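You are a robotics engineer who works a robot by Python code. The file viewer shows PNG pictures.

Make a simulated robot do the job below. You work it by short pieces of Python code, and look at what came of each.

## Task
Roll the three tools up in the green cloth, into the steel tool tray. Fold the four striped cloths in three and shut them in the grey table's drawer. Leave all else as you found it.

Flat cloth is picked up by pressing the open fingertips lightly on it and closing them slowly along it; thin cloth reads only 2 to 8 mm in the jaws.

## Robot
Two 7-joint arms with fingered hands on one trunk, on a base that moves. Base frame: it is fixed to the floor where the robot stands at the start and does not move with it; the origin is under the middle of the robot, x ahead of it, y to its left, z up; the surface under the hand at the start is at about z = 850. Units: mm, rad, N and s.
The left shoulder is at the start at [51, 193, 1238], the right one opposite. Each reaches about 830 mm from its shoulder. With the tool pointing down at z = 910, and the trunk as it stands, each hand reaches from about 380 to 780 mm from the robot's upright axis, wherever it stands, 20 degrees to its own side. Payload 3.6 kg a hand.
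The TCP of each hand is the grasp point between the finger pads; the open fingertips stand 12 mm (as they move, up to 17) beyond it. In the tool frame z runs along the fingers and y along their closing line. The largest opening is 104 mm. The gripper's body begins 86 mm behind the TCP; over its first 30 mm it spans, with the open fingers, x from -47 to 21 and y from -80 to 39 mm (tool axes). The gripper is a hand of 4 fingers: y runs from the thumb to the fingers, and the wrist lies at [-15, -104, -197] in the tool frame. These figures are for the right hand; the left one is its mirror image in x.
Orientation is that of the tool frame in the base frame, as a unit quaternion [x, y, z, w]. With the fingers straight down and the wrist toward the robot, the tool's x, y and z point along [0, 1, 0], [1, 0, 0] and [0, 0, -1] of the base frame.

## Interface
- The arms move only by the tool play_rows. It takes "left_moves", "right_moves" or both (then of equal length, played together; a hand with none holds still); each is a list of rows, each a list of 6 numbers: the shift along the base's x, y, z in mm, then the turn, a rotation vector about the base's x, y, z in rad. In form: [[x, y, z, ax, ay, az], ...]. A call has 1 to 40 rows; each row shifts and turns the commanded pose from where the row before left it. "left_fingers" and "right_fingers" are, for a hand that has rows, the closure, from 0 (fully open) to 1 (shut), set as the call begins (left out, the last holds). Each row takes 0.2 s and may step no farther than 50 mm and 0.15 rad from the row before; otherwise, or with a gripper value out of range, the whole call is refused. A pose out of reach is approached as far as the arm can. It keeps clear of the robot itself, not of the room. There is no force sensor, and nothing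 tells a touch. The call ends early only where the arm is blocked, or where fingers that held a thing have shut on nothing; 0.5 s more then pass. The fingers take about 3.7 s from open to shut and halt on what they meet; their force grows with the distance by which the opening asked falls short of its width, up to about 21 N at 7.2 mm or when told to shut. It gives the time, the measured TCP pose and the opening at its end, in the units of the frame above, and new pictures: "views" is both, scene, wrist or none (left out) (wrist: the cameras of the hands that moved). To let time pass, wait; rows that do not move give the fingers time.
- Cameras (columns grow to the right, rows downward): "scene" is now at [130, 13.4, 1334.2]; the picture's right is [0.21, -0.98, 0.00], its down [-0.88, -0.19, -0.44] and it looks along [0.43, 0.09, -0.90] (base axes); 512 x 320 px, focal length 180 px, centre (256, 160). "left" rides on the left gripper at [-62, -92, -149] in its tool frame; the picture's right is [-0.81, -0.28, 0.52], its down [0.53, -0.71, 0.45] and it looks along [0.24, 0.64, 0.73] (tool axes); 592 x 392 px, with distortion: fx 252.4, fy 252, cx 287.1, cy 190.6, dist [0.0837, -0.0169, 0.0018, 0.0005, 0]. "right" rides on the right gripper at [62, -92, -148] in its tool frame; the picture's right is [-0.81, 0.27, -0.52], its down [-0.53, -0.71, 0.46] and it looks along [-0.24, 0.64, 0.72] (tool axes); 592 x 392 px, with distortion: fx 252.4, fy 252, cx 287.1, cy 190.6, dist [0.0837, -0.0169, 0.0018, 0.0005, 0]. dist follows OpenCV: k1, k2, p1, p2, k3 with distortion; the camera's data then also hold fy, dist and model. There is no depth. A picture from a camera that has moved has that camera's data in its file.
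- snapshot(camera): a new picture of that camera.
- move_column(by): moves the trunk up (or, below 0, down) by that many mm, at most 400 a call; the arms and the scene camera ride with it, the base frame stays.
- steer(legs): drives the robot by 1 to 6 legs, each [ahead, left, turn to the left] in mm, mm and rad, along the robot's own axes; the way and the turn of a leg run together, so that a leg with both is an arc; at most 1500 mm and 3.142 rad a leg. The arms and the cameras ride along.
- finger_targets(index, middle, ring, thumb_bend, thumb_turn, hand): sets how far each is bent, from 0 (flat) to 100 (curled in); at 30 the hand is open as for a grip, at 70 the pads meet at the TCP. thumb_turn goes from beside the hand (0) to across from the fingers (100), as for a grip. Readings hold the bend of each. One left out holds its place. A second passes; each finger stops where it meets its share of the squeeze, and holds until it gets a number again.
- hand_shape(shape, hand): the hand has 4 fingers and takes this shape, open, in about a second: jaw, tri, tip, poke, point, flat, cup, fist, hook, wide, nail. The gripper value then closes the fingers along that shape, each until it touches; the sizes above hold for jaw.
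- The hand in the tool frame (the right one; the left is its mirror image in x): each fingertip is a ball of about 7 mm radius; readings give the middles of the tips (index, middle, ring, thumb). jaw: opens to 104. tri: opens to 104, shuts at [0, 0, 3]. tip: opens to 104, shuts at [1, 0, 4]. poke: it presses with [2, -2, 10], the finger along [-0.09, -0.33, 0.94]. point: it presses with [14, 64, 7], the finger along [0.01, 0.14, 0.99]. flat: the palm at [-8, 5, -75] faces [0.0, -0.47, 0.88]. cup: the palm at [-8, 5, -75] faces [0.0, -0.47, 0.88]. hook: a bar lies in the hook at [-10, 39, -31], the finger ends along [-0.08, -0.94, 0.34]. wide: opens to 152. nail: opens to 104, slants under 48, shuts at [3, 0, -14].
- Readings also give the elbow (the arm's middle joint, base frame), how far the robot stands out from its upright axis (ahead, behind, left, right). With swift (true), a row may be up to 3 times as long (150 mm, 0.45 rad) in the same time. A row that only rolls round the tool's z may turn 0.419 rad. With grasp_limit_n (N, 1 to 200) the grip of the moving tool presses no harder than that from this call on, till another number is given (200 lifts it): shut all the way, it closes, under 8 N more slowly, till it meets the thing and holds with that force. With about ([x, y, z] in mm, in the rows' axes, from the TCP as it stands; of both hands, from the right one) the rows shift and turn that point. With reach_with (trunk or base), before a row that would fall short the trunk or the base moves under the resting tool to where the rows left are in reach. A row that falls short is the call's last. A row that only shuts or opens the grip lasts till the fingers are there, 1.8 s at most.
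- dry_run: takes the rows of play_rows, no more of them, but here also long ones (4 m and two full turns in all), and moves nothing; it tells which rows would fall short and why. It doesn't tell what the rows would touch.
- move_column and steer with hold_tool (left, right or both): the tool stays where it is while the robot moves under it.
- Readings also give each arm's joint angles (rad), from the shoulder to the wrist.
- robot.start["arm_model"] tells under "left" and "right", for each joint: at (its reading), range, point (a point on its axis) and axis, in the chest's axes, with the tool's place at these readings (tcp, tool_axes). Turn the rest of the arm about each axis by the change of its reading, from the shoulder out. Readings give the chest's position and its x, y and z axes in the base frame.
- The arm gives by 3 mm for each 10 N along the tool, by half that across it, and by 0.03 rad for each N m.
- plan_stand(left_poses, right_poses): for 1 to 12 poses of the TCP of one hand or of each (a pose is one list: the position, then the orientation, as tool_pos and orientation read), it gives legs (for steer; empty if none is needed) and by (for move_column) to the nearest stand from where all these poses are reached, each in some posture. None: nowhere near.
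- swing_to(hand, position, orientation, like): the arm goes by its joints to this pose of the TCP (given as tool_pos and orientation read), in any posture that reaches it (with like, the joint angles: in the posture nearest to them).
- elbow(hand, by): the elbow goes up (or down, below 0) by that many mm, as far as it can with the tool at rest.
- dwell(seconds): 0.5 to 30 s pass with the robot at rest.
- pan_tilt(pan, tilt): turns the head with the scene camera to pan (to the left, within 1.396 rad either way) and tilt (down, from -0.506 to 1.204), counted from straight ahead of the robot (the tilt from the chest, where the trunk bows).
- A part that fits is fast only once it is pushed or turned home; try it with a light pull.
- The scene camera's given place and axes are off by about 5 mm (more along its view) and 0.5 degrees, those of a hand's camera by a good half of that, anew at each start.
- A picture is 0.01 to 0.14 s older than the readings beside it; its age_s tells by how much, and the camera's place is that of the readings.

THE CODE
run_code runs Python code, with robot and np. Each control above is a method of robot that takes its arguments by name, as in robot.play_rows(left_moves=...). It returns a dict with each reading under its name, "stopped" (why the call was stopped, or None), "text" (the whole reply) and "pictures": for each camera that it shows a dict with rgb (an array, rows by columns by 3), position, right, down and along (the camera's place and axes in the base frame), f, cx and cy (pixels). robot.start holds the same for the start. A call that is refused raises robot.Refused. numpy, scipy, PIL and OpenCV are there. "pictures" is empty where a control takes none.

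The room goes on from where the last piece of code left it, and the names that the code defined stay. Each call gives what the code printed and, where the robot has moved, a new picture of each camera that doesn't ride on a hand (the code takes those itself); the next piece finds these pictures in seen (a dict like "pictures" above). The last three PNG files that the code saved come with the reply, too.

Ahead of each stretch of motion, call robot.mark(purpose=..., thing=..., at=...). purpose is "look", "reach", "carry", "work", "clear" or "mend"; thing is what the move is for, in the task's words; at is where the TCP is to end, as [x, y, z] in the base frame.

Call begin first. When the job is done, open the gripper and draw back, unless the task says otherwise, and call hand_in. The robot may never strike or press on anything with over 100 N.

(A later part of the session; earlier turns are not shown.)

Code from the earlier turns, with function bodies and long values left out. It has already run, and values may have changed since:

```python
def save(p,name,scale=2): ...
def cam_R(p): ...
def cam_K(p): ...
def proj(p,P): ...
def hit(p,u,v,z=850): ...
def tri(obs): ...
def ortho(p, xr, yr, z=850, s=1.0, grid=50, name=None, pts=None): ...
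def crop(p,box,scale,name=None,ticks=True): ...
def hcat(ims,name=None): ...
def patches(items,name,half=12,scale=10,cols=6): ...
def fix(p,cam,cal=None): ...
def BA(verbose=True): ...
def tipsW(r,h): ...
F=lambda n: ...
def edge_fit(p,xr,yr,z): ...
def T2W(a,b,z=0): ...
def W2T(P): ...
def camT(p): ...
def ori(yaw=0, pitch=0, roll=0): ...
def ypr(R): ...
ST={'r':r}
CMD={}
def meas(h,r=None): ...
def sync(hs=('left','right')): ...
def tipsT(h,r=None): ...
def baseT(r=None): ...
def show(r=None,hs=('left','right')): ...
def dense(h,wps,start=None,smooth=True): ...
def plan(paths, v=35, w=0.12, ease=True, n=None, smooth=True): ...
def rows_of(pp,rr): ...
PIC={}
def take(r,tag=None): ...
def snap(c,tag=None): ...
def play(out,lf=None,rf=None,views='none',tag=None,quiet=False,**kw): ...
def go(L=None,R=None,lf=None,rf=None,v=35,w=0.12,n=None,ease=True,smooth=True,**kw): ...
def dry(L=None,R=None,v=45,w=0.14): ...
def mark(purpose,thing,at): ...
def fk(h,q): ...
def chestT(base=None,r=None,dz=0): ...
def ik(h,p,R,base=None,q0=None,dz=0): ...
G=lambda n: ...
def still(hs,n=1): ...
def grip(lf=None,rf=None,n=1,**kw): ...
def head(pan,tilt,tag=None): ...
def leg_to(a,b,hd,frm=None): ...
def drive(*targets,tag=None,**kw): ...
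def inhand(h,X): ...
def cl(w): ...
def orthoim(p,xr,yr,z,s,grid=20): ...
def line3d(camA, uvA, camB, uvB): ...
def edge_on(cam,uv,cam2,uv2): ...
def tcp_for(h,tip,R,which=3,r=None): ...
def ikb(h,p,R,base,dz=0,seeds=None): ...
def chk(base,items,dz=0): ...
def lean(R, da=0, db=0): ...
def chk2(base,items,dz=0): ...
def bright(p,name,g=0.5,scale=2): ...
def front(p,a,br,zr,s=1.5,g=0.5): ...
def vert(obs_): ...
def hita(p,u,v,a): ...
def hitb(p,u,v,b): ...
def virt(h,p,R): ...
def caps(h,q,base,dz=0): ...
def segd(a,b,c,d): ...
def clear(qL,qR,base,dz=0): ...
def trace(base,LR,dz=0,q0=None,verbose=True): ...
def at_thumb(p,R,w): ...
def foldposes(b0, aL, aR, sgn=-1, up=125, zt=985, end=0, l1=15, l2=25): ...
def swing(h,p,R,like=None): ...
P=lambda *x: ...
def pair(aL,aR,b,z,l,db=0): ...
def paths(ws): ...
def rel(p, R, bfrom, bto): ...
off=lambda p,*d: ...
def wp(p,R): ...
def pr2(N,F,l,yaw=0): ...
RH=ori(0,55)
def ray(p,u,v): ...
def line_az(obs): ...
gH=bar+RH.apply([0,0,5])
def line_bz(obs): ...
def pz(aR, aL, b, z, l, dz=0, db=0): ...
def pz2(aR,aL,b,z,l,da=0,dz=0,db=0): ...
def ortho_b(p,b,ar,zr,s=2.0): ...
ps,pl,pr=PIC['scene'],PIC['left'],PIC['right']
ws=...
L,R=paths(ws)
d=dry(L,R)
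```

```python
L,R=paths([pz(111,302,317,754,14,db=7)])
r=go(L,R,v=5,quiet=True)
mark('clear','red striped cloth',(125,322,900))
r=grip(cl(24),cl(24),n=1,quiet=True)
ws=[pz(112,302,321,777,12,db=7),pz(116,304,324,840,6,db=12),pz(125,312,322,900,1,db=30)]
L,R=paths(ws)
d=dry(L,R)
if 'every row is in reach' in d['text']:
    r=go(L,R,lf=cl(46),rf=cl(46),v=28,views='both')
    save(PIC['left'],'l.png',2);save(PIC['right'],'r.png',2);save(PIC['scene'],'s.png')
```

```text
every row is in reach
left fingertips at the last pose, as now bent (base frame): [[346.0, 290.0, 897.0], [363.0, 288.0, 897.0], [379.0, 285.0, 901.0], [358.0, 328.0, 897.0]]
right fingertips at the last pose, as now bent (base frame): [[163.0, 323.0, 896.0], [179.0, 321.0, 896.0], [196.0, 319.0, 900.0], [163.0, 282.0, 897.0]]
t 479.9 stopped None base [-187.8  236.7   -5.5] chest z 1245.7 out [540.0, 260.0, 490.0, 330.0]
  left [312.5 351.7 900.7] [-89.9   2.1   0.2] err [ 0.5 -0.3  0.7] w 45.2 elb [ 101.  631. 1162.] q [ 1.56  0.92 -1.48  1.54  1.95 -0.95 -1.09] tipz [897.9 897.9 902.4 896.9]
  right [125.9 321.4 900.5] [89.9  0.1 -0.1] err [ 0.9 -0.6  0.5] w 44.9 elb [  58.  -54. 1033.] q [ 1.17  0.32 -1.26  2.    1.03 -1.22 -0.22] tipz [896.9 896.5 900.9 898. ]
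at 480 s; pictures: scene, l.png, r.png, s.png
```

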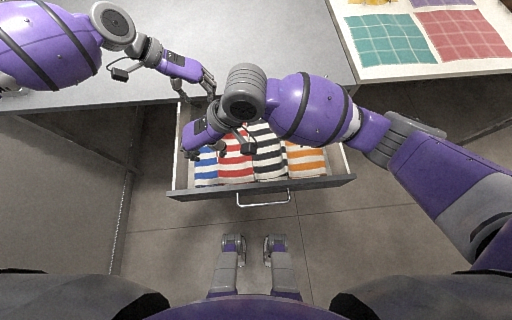

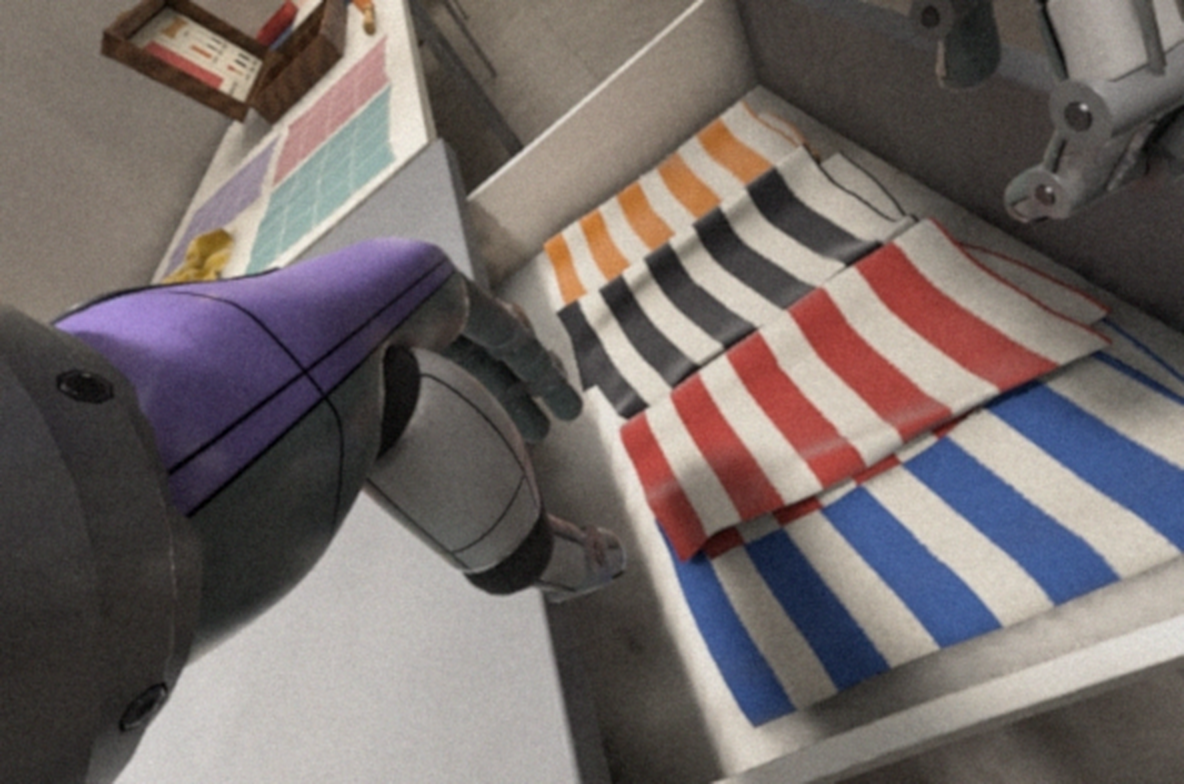

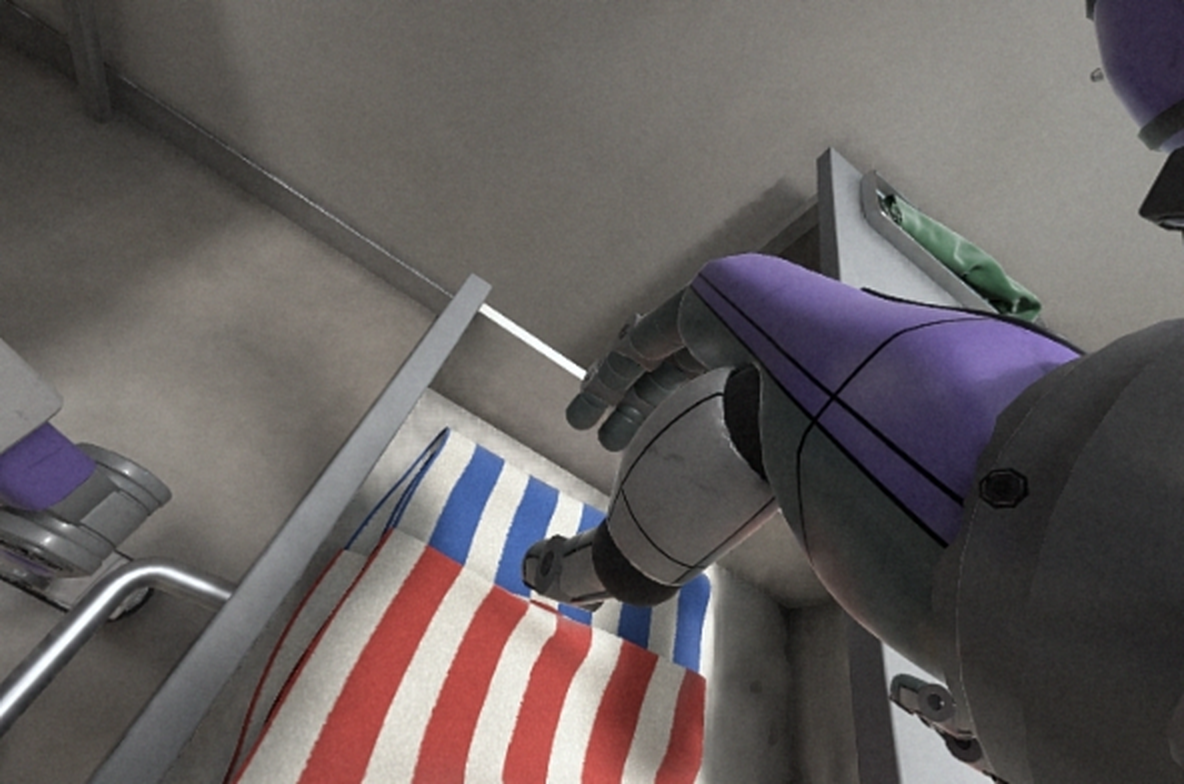

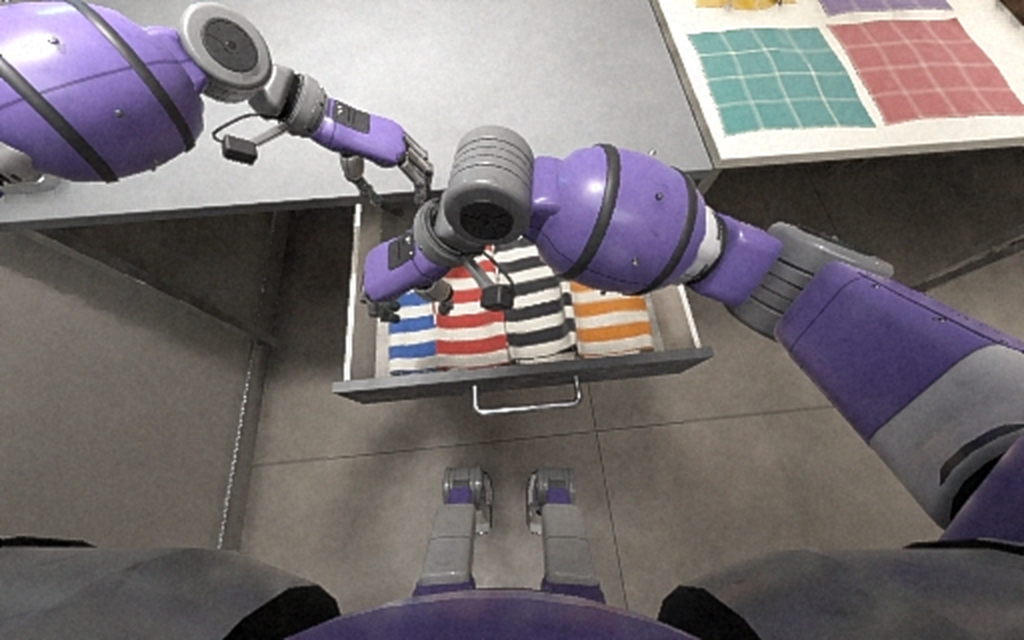

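```python
ps,pl,pr=PIC['scene'],PIC['left'],PIC['right']
ortho(pl,(50,380),(-80,450),z=733,s=2.3,name='o.png')
crop(pl,(260,35,480,225),6,'c.png')
crop(ps,(235,120,340,190),12,'c2.png');
```

```text
at 480 s; pictures: o.png, c.png, c2.png
```

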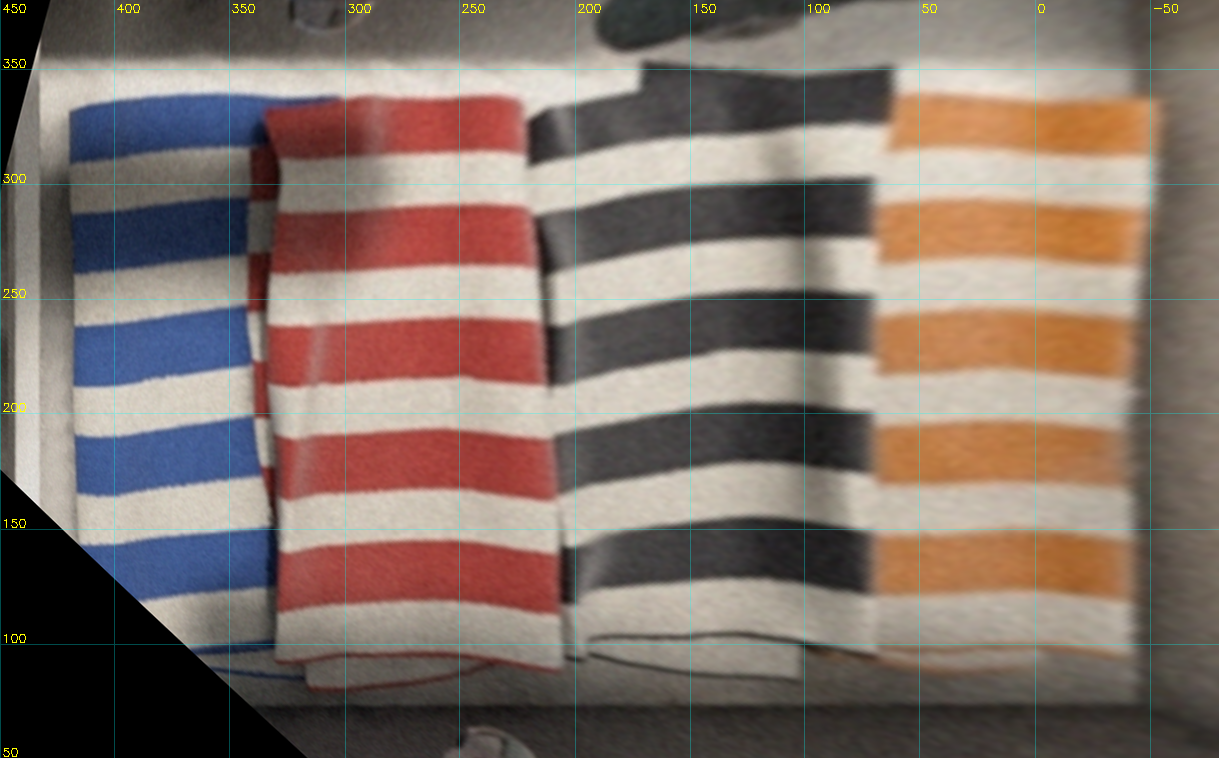

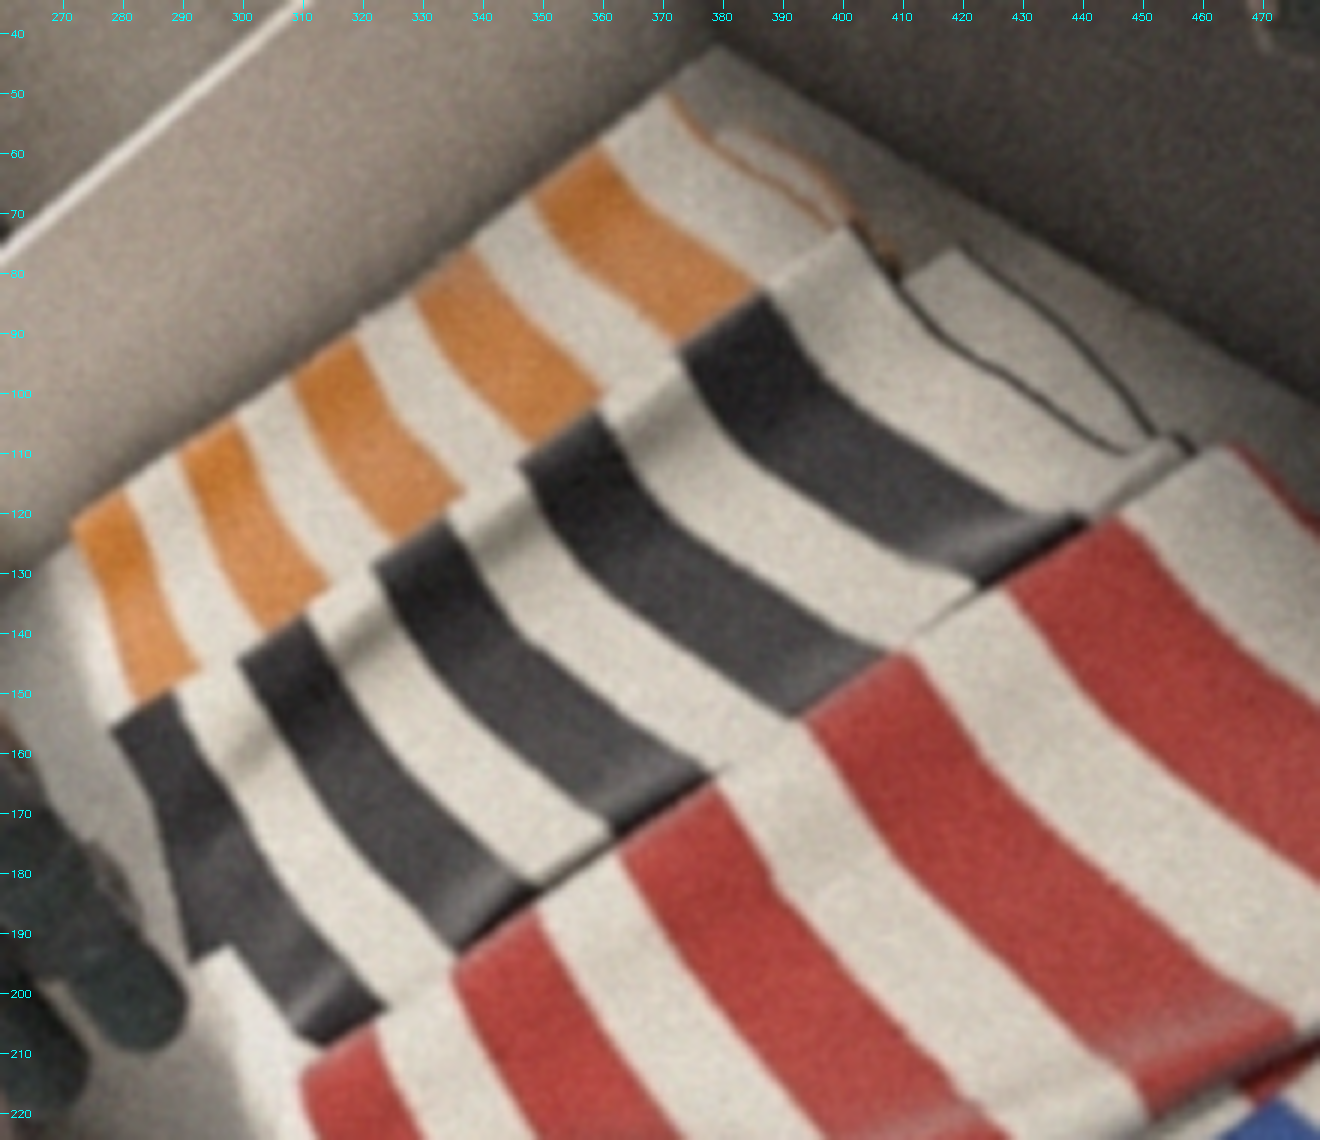

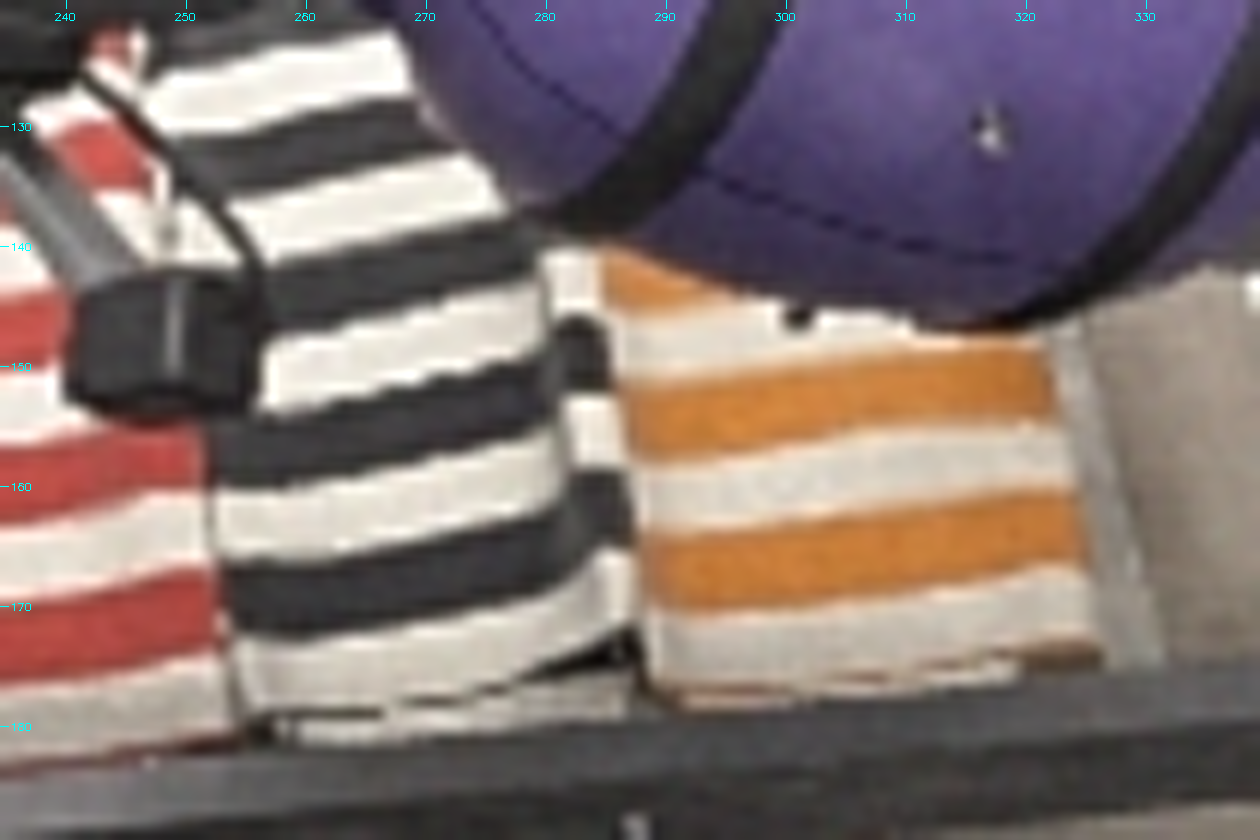

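```python
def cam_from(h,p,R):
    pos={'left':[-62,-92,-149],'right':[62,-92,-148]}[h]
    cur=PIC[h];pc,Rc=meas(h)
    q=dict(cur)
    for k in('right','down','along'): q[k]=R.apply(Rc.inv().apply(np.array(cur[k])))
    q['position']=p+R.apply(Rc.inv().apply(np.array(cur['position'])-pc))
    return q
pr447=cam_from('right',np.array([339.6,-89.5,939.6]),ori(84.5,1.2,0))
print(np.round(pr447['position']),np.round(pl['position']))
# silhouettes of the crest at stripe borders
for uvl,uvr in [((400.5,72.5),(103,99)),((386.5,83),(122,109.5)),((373,93),(143,120)),((359,102),(158,129.5)),((346,112),(173,139)),((334,120),(188,148)),((322,129),(202,156)),((311,137),(216,163)),((299,145),(228,170)),((288,150),(240,178)),((278,156),(251,183))]:
    X,e=tri([(pl,*uvl),(pr447,*uvr)]);print(X.round(0),np.round(e,1))
print('black fold 1',tri([(pl,453,107),(pr447,136,68)]))
```

```text
[ 265. -181. 1087.] [ 249.  452. 1043.]
[106.  98. 756.] [1.1 1.3]
[130.  98. 755.] [0.8 1. ]
[155. 100. 755.] [0.5 0.6]
[179.  98. 755.] [0. 0.]
[203.  97. 753.] [0.5 0.6]
[226.  95. 753.] [0.  0.1]
[250.  95. 752.] [0.4 0.5]
[274.  96. 752.] [0.3 0.3]
[297.  95. 752.] [1.2 1.4]
[320.  91. 754.] [0.9 1. ]
[341.  92. 756.] [1.2 1.4]
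black fold 1 (array([ 96.145, 201.527, 742.919]), [2.8247517184865876, 2.3120393935577286])
at 480 s; pictures: none, as the robot has not moved
```

```python
b0=baseT();b1=(-225,415,0)
r=ST['r'];q0={h:np.array(r[h+'_joint angles']) for h in('left','right')}
Lr=rel(*CMD['left'],b0,b1);Rr=rel(*CMD['right'],b0,b1);print(Lr[0].round(),Rr[0].round(),ypr(Rr[1]))
g0=np.array(gH)-[325,0,0];zt=RH.apply([0,0,1])
Rw=[Rr,(P(120,400,915),ori(70,8)),(P(80,270,915),ori(30,30)),(P(10,195,880),ori(4,52)),(g0-45*zt+[0,0,8],RH),(g0,RH),(g0+[110,0,0],RH),(g0+[220,0,0],RH),(np.array(gH),RH),(np.array(gH)-60*zt,RH)]
Lh=(P(230,640,940),ori(-60,10))
print(trace(b1,[(Lr if i==0 else Lh,w) for i,w in enumerate(Rw)],q0=q0))
for w in Rw:
    p,R=w;print(p.round(),'wrist',(p+R.apply([-15,-104,-197])).round(),'cam',(p+R.apply([62,-92,-148])).round(),'thumb',(p+R.apply([0,-30,0])).round(),'fing',(p+R.apply([0,30,4])).round())
```

```text
[261. 578. 900.] [ 78. 530. 900.] [95.5 -0.   0. ]
  l e0 q[ 1.2  0.8 -1.   1.5  1.7 -1.2 -1. ] r e0 q[ 1.1  0.3 -1.2  2.   1.  -1.3 -0.3] hands 111 palm/palm body 118 Rcam table 87 Rpalm maxb 874
  l e0 q[ 0.7  1.1 -0.5  1.9  1.6 -1.  -0.7] r e0 q[ 0.8  0.7 -0.8  2.3  0.9 -1.1 -0.1] hands 201 palm/palm body 134 Rcam table 103 Rpalm maxb 928
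  l e0 q[ 0.7  1.  -0.3  1.9  1.5 -1.1 -0.7] r e8 q[-0.4  0.4  0.1  2.5  0.9 -0.6 -0.6] hands 281 upper/upper body 100 Rbulb table 91 Rpalm maxb 910
  l e0 q[ 0.6  0.9 -0.2  1.9  1.5 -1.2 -0.7] r e0 q[-0.8  0.3  0.   2.2  0.5  0.5 -0.3] hands 281 upper/upper body 77 Rcam table 16 Rwrist maxb 893
  l e0 q[ 0.6  0.8 -0.1  1.9  1.4 -1.3 -0.7] r e0 q[-0.6  0.3 -0.1  1.8  0.3  0.9 -0.2] hands 281 upper/upper body 82 Rbulb table -78 Rwrist maxb 881
  l e0 q[ 0.6  0.8 -0.1  1.9  1.4 -1.3 -0.7] r e0 q[-0.5  0.2 -0.1  1.6  0.3  0.8 -0.1] hands 281 upper/upper body 87 Rbulb table -112 Rwrist maxb 872
  l e0 q[ 0.6  0.7 -0.   1.9  1.4 -1.4 -0.7] r e0 q[-0.2  0.2 -0.1  1.6  0.3  0.6 -0.1] hands 281 upper/upper body 92 Rfore table -112 Rwrist maxb 867
  l e0 q[ 0.6  0.7 -0.   1.9  1.4 -1.4 -0.7] r e0 q[ 0.1  0.2 -0.1  1.4  0.3  0.5 -0.1] hands 281 upper/upper body 95 Rfore table -112 Rwrist maxb 863
  l e0 q[ 0.6  0.7 -0.   1.9  1.3 -1.4 -0.7] r e0 q[ 0.4  0.2 -0.2  1.1  0.3  0.5 -0.1] hands 281 upper/upper body 127 Rfore table -112 Rwrist maxb 861
  l e0 q[ 0.6  0.7 -0.   1.9  1.3 -1.4 -0.7] r e0 q[ 0.2  0.2 -0.1  1.5  0.3  0.3 -0.1] hands 281 upper/upper body 101 Rfore table -78 Rwrist maxb 860
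8.45654075015678
[ 78. 530. 900.] wrist [ 103.  428. 1097.] cam [  25.  432. 1048.] thumb [ 81. 500. 900.] fing [ 75. 560. 896.]
[120. 400. 915.] wrist [  89.  272. 1096.] cam [  24.  316. 1049.] thumb [110. 372. 911.] fing [130. 428. 915.]
[ 80. 270. 915.] wrist [ -76.  163. 1034.] cam [-84. 247. 997.] thumb [ 57. 257. 900.] fing [104. 284. 927.]
[ 10. 195. 880.] wrist [-208.  165.  919.] cam [-167.  245.  899.] thumb [ -8. 194. 856.] fing [ 32. 197. 901.]
[-20. 186. 796.] wrist [-241.  171.  824.] cam [-194.  248.  806.] thumb [-38. 186. 772.] fing [  0. 186. 819.]
[ 16. 186. 763.] wrist [-205.  171.  790.] cam [-158.  248.  772.] thumb [ -1. 186. 738.] fing [ 37. 186. 785.]
[126. 186. 763.] wrist [-95. 171. 790.] cam [-48. 248. 772.] thumb [109. 186. 738.] fing [147. 186. 785.]
[236. 186. 763.] wrist [ 15. 171. 790.] cam [ 62. 248. 772.] thumb [219. 186. 738.] fing [257. 186. 785.]
[341. 186. 763.] wrist [120. 171. 790.] cam [167. 248. 772.] thumb [324. 186. 738.] fing [362. 186. 785.]
[292. 186. 797.] wrist [ 71. 171. 825.] cam [118. 248. 806.] thumb [275. 186. 772.] fing [313. 186. 819.]
at 480 s; pictures: none, as the robot has not moved
```

```python
mark('reach',"grey table's drawer handle",tuple(g0))
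r=drive((-215,428,0))
save(PIC['scene'],'s.png')
Rw=[(P(140,400,920),ori(65,12)),(P(150,260,925),ori(25,36)),(P(90,195,910),ori(4,53)),(P(-5,186,865),ori(0,58)),(g0-42*zt+[0,0,4],RH)]
d=dry(None,Rw)
```

```text
t 482.5 stopped None base [-217.9  429.1   -0.1] chest z 1245.8 out [540.0, 260.0, 490.0, 320.0]
  left [271.5 590.  900.1] [-84.2   2.1   0.1] err [0. 0. 0.] w 45.2 elb [  33.  847. 1162.] q [ 1.56  0.92 -1.48  1.54  1.95 -0.95 -1.09] tipz [897.3 897.3 901.8 896.3]
  right [ 88.9 541.7 900. ] [95.6  0.  -0.1] err [0. 0. 0.] w 44.9 elb [  60.  162. 1033.] q [ 1.17  0.32 -1.26  1.99  1.03 -1.22 -0.22] tipz [896.3 895.9 900.4 897.6]
every row is in reach
right fingertips at the last pose, as now bent (base frame): [[28.0, 189.0, 814.0], [25.0, 173.0, 813.0], [20.0, 156.0, 816.0], [-10.0, 188.0, 763.0]]
at 482 s; pictures: scene, s.png
```

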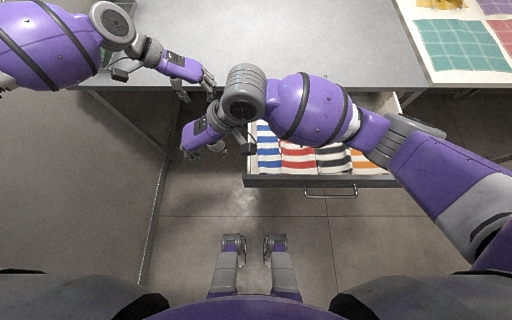

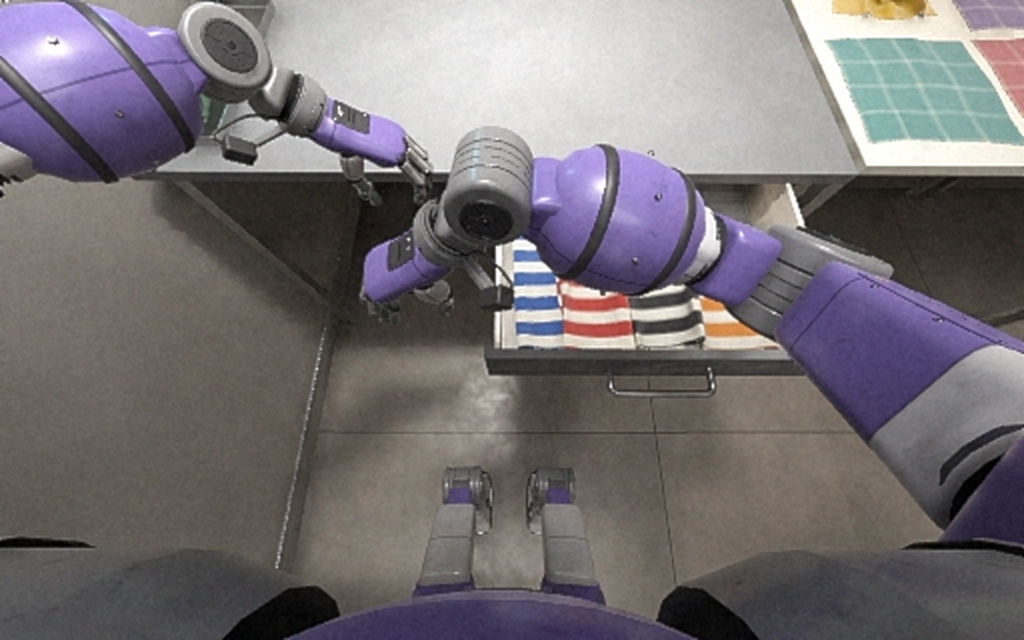

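```python
r=go(None,Rw,rf=cl(32),v=35,w=0.12,views='both')
save(PIC['right'],'r.png',2);save(PIC['scene'],'s.png')
pr=PIC['right']
print(proj(pr,[[12.4,186,765.4],[12.4,120,765.4],[12.4,250,765.4]]).round(0))
```

```text
t 487.5 stopped None base [-217.9  429.2   -0.1] chest z 1245.6 out [540.0, 260.0, 490.0, 310.0]
  right [-17.5 185.8 790.8] [-0.2 55.2 -0. ] err [ 0.4 -0.2  0.2] w 31.7 elb [-412.  189. 1049.] q [-0.64  0.14  0.07  1.74  0.11  0.87  0.06] tipz [807.5 807.4 810.2 769.9]
[[263. 258.]
 [325. 293.]
 [193. 219.]]
at 487 s; pictures: scene, r.png, s.png
```

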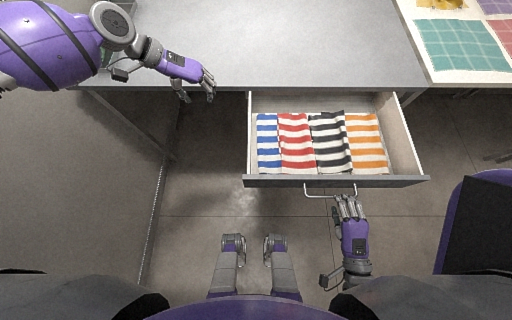

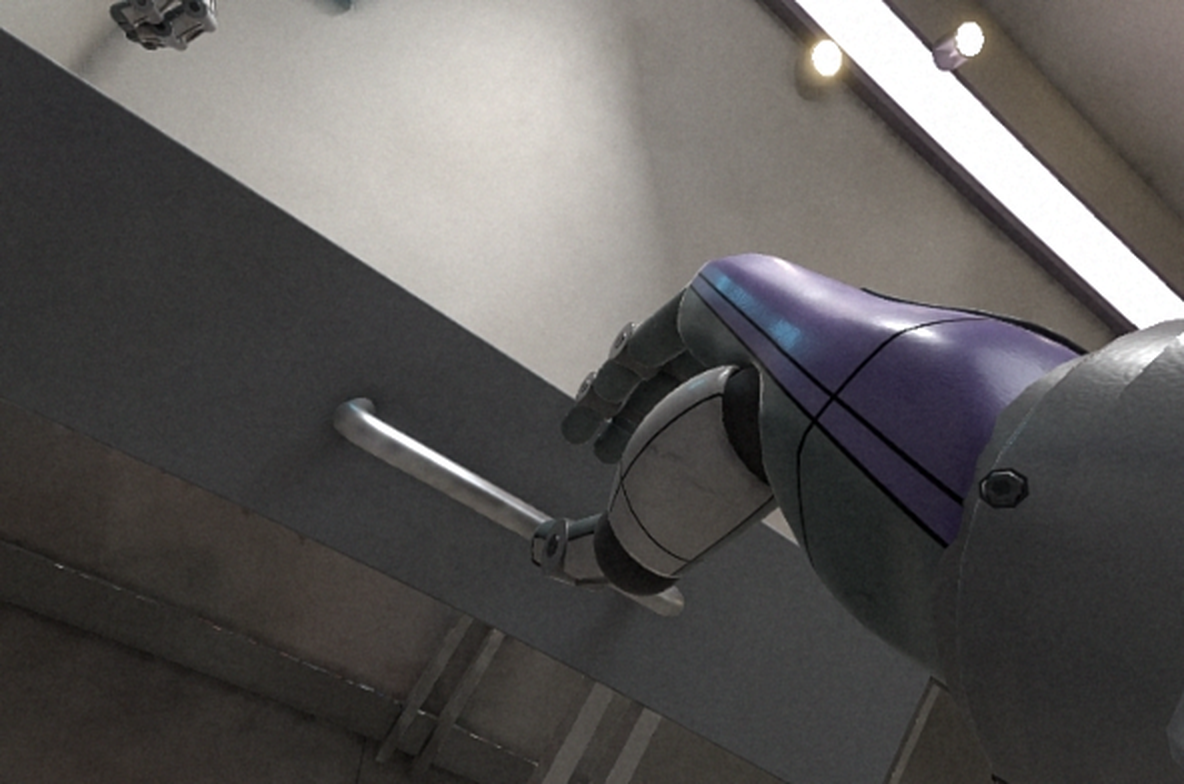

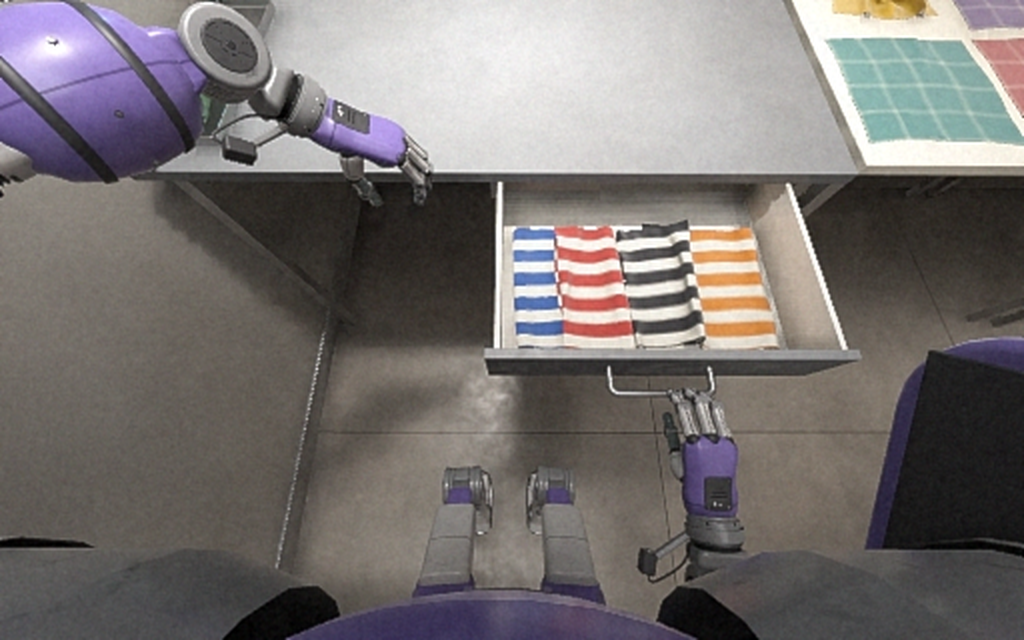

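```python
crop(PIC['scene'],(240,95,410,190),7,'c.png')
r=go(None,[(g0,RH)],v=14)
r=grip(None,1,n=1)
gH=np.array(gH,float)
d=dry(None,[(gH,RH)])
if 'every row is in reach' in d['text']:
    mark('work',"grey table's drawer",tuple(gH))
    r=go(None,[(gH-[6,0,0],RH)],v=20,views='both')
    save(PIC['right'],'r.png',2);save(PIC['scene'],'s.png')
```

```text
t 489.0 stopped None base [-217.9  429.2   -0.1] chest z 1245.5 out [540.0, 260.0, 490.0, 320.0]
  right [ 17.3 185.8 762.5] [-0.1 55.2  0. ] err [ 0.8 -0.2 -0. ] w 31.7 elb [-381.  168. 1019.] q [-0.5   0.22 -0.02  1.63  0.24  0.86 -0.04] tipz [779.2 779.1 781.9 741.6]
t 491.0 stopped None base [-217.8  429.2   -0.1] chest z 1245.5 out [540.0, 260.0, 490.0, 320.0]
  right [ 18.  185.5 760.8] [-0.2 55.   0.1] err [ 1.5 -0.5 -1.7] w 0.0 elb [-380.  168. 1018.] q [-0.5   0.22 -0.02  1.62  0.24  0.86 -0.04] tipz [760.3 761.2 762.1 753.2]
every row is in reach
right fingertips at the last pose, as now bent (base frame): [[368.0, 147.0, 762.0], [363.0, 129.0, 764.0], [361.0, 112.0, 764.0], [360.0, 141.0, 755.0]]
t 495.1 stopped None base [-217.9  429.2   -0.1] chest z 1245.5 out [570.0, 260.0, 490.0, 320.0]
  right [334.8 185.3 760.4] [-0.2 55.2  0.3] err [-0.7 -0.7 -2.1] w 0.0 elb [-138.  174.  932.] q [ 0.37  0.2  -0.1   1.16  0.24  0.46 -0.02] tipz [759.2 761.4 759.1 752.8]
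at 495 s; pictures: scene, c.png, r.png, s.png
```

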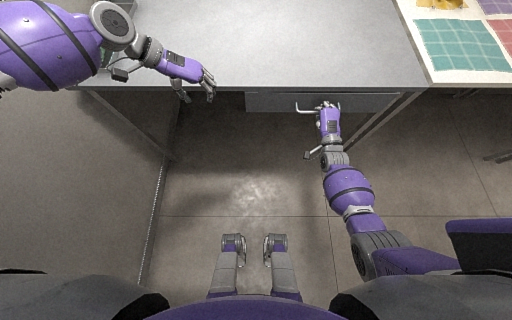

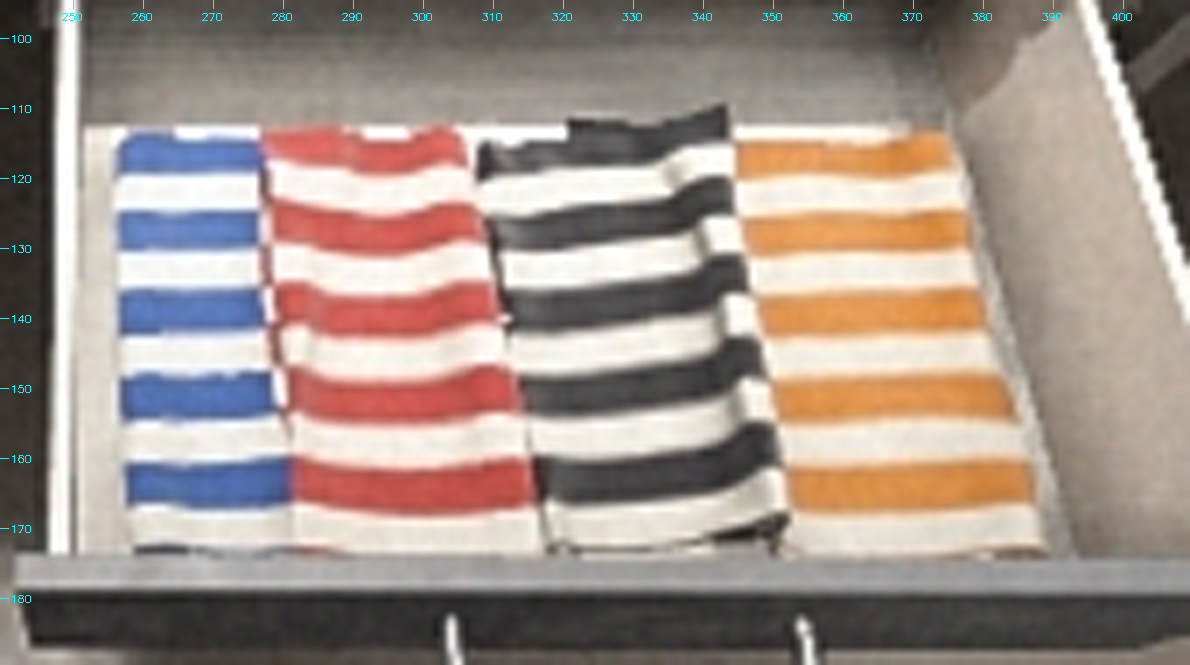

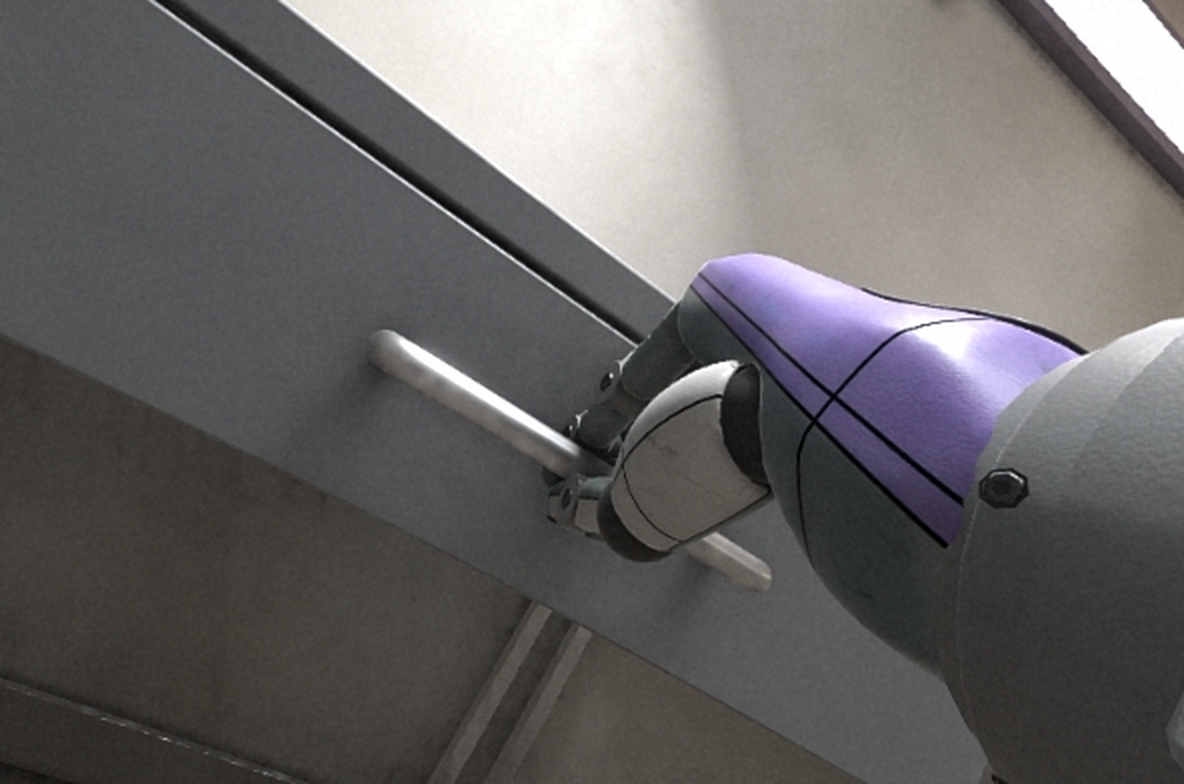

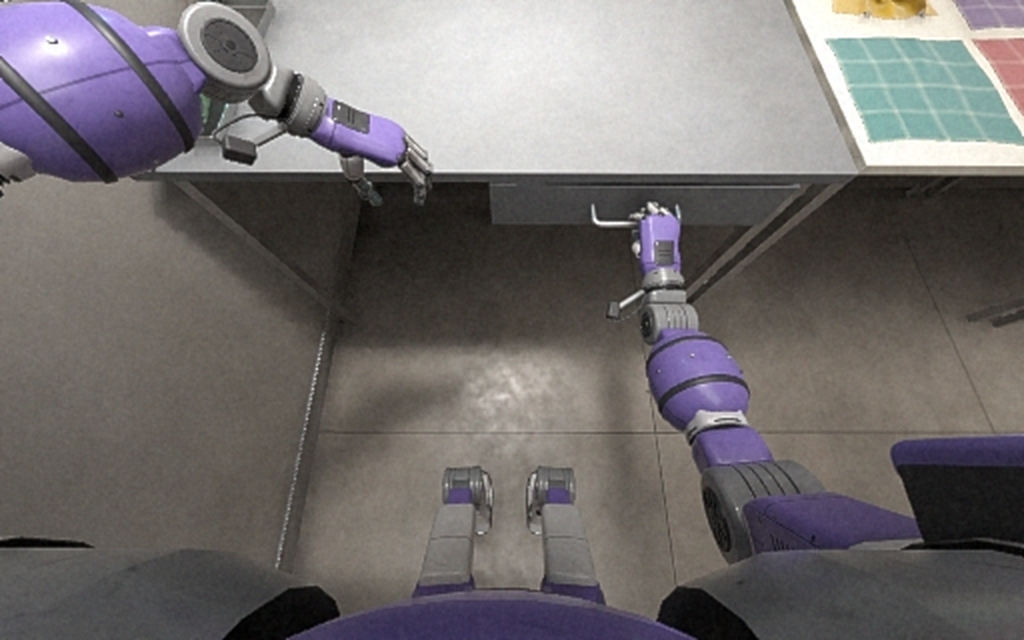

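```python
pr=PIC['right'];ps=PIC['scene']
def barfit(pr,uvs,z=765.4):
    for uv in uvs: print(uv,hit(pr,*uv,z).round(1))
print(pr['position'].round(0))
for a in (315,320,325,330,337.4): print(a,(proj(pr,[[a,262,765.4],[a,230,765.4],[a,200,765.4],[a,110,765.4]])*2+.5).round(0).tolist(),(proj(ps,[[a,230,765.4]])*2+.5).round(1).tolist())
crop(pr,(170,140,400,310),5,'c.png');crop(ps,(285,85,355,125),14,'c2.png');
```

```text
[158. 250. 768.]
315 [[391.0, 350.0], [486.0, 407.0], [565.0, 455.0], [770.0, 582.0]] [[613.2, 227.5]]
320 [[393.0, 351.0], [484.0, 406.0], [562.0, 453.0], [762.0, 576.0]] [[613.0, 225.3]]
325 [[394.0, 351.0], [483.0, 405.0], [558.0, 450.0], [753.0, 571.0]] [[612.7, 223.0]]
330 [[395.0, 352.0], [482.0, 404.0], [555.0, 448.0], [745.0, 565.0]] [[612.4, 220.8]]
337.4 [[397.0, 352.0], [480.0, 402.0], [550.0, 445.0], [734.0, 558.0]] [[612.0, 217.6]]
at 495 s; pictures: c.png, c2.png
```

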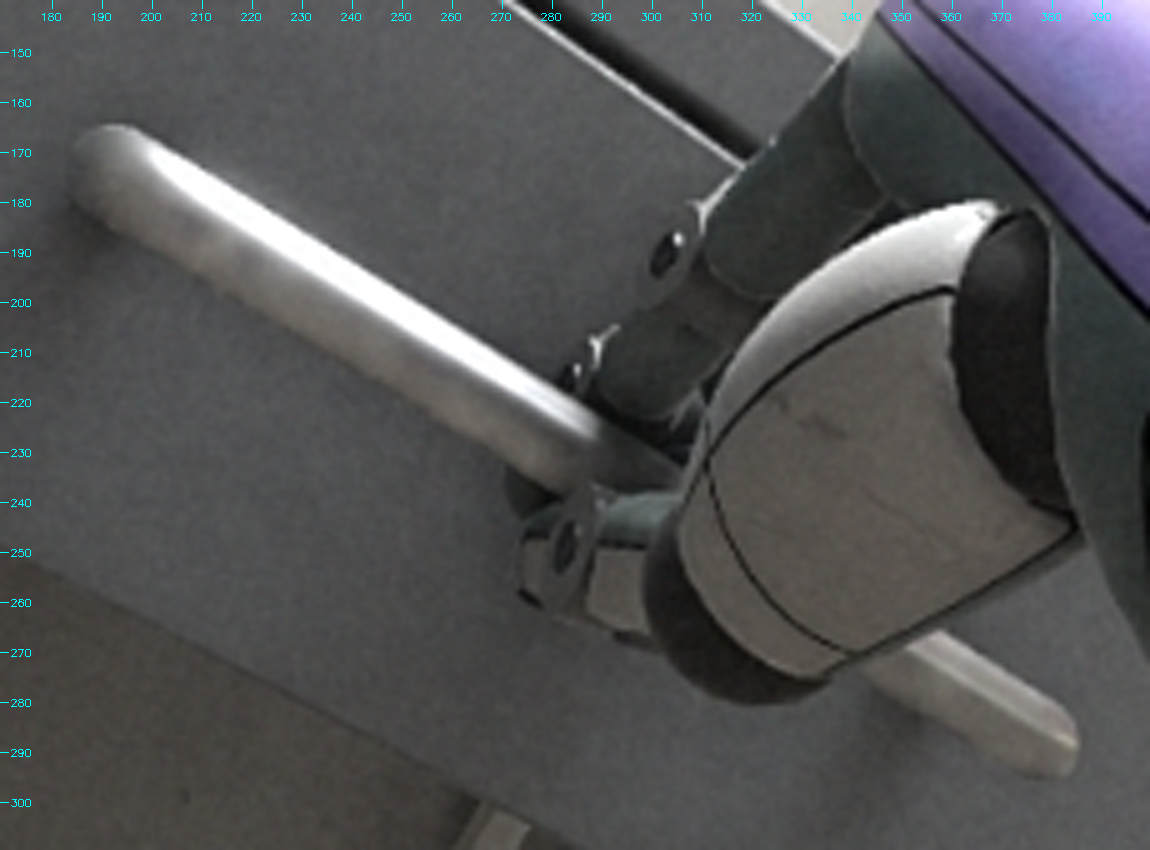

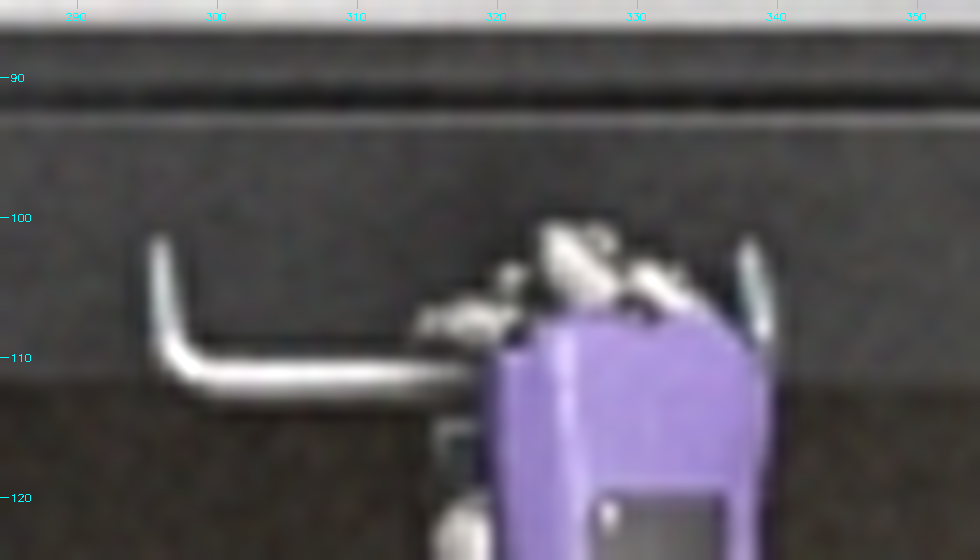

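```python
r=go(None,[(P(351,186,762.5),RH)],v=5,views='both')
pr=PIC['right'];ps=PIC['scene']
for a in (330,337.4,342): print(a,(proj(pr,[[a,262,765.4],[a,230,765.4],[a,200,765.4],[a,110,765.4]])).round(1).tolist(),(proj(ps,[[a,230,765.4]])).round(1).tolist())
crop(pr,(170,140,400,310),5,'c.png');crop(ps,(285,85,355,125),14,'c2.png');save(pr,'r.png',2)
```

```text
t 496.6 stopped None base [-217.9  429.2   -0.1] chest z 1245.5 out [580.0, 260.0, 490.0, 320.0]
  right [348.8 185.2 760. ] [-0.2 55.1  0.2] err [-2.2 -0.8 -2.5] w 0.0 elb [-122.  175.  934.] q [ 0.42  0.2  -0.11  1.1   0.24  0.47 -0.01] tipz [758.1 760.4 759.3 752. ]
330 [[195.9, 174.2], [242.9, 202.6], [282.4, 226.7], [384.5, 290.1]] [[306.0, 110.1]]
337.4 [[196.9, 174.6], [241.8, 201.7], [279.7, 224.9], [378.1, 285.9]] [[305.8, 108.5]]
342 [[197.4, 174.8], [241.1, 201.2], [278.1, 223.8], [374.3, 283.4]] [[305.7, 107.5]]
at 497 s; pictures: scene, c.png, c2.png, r.png
```

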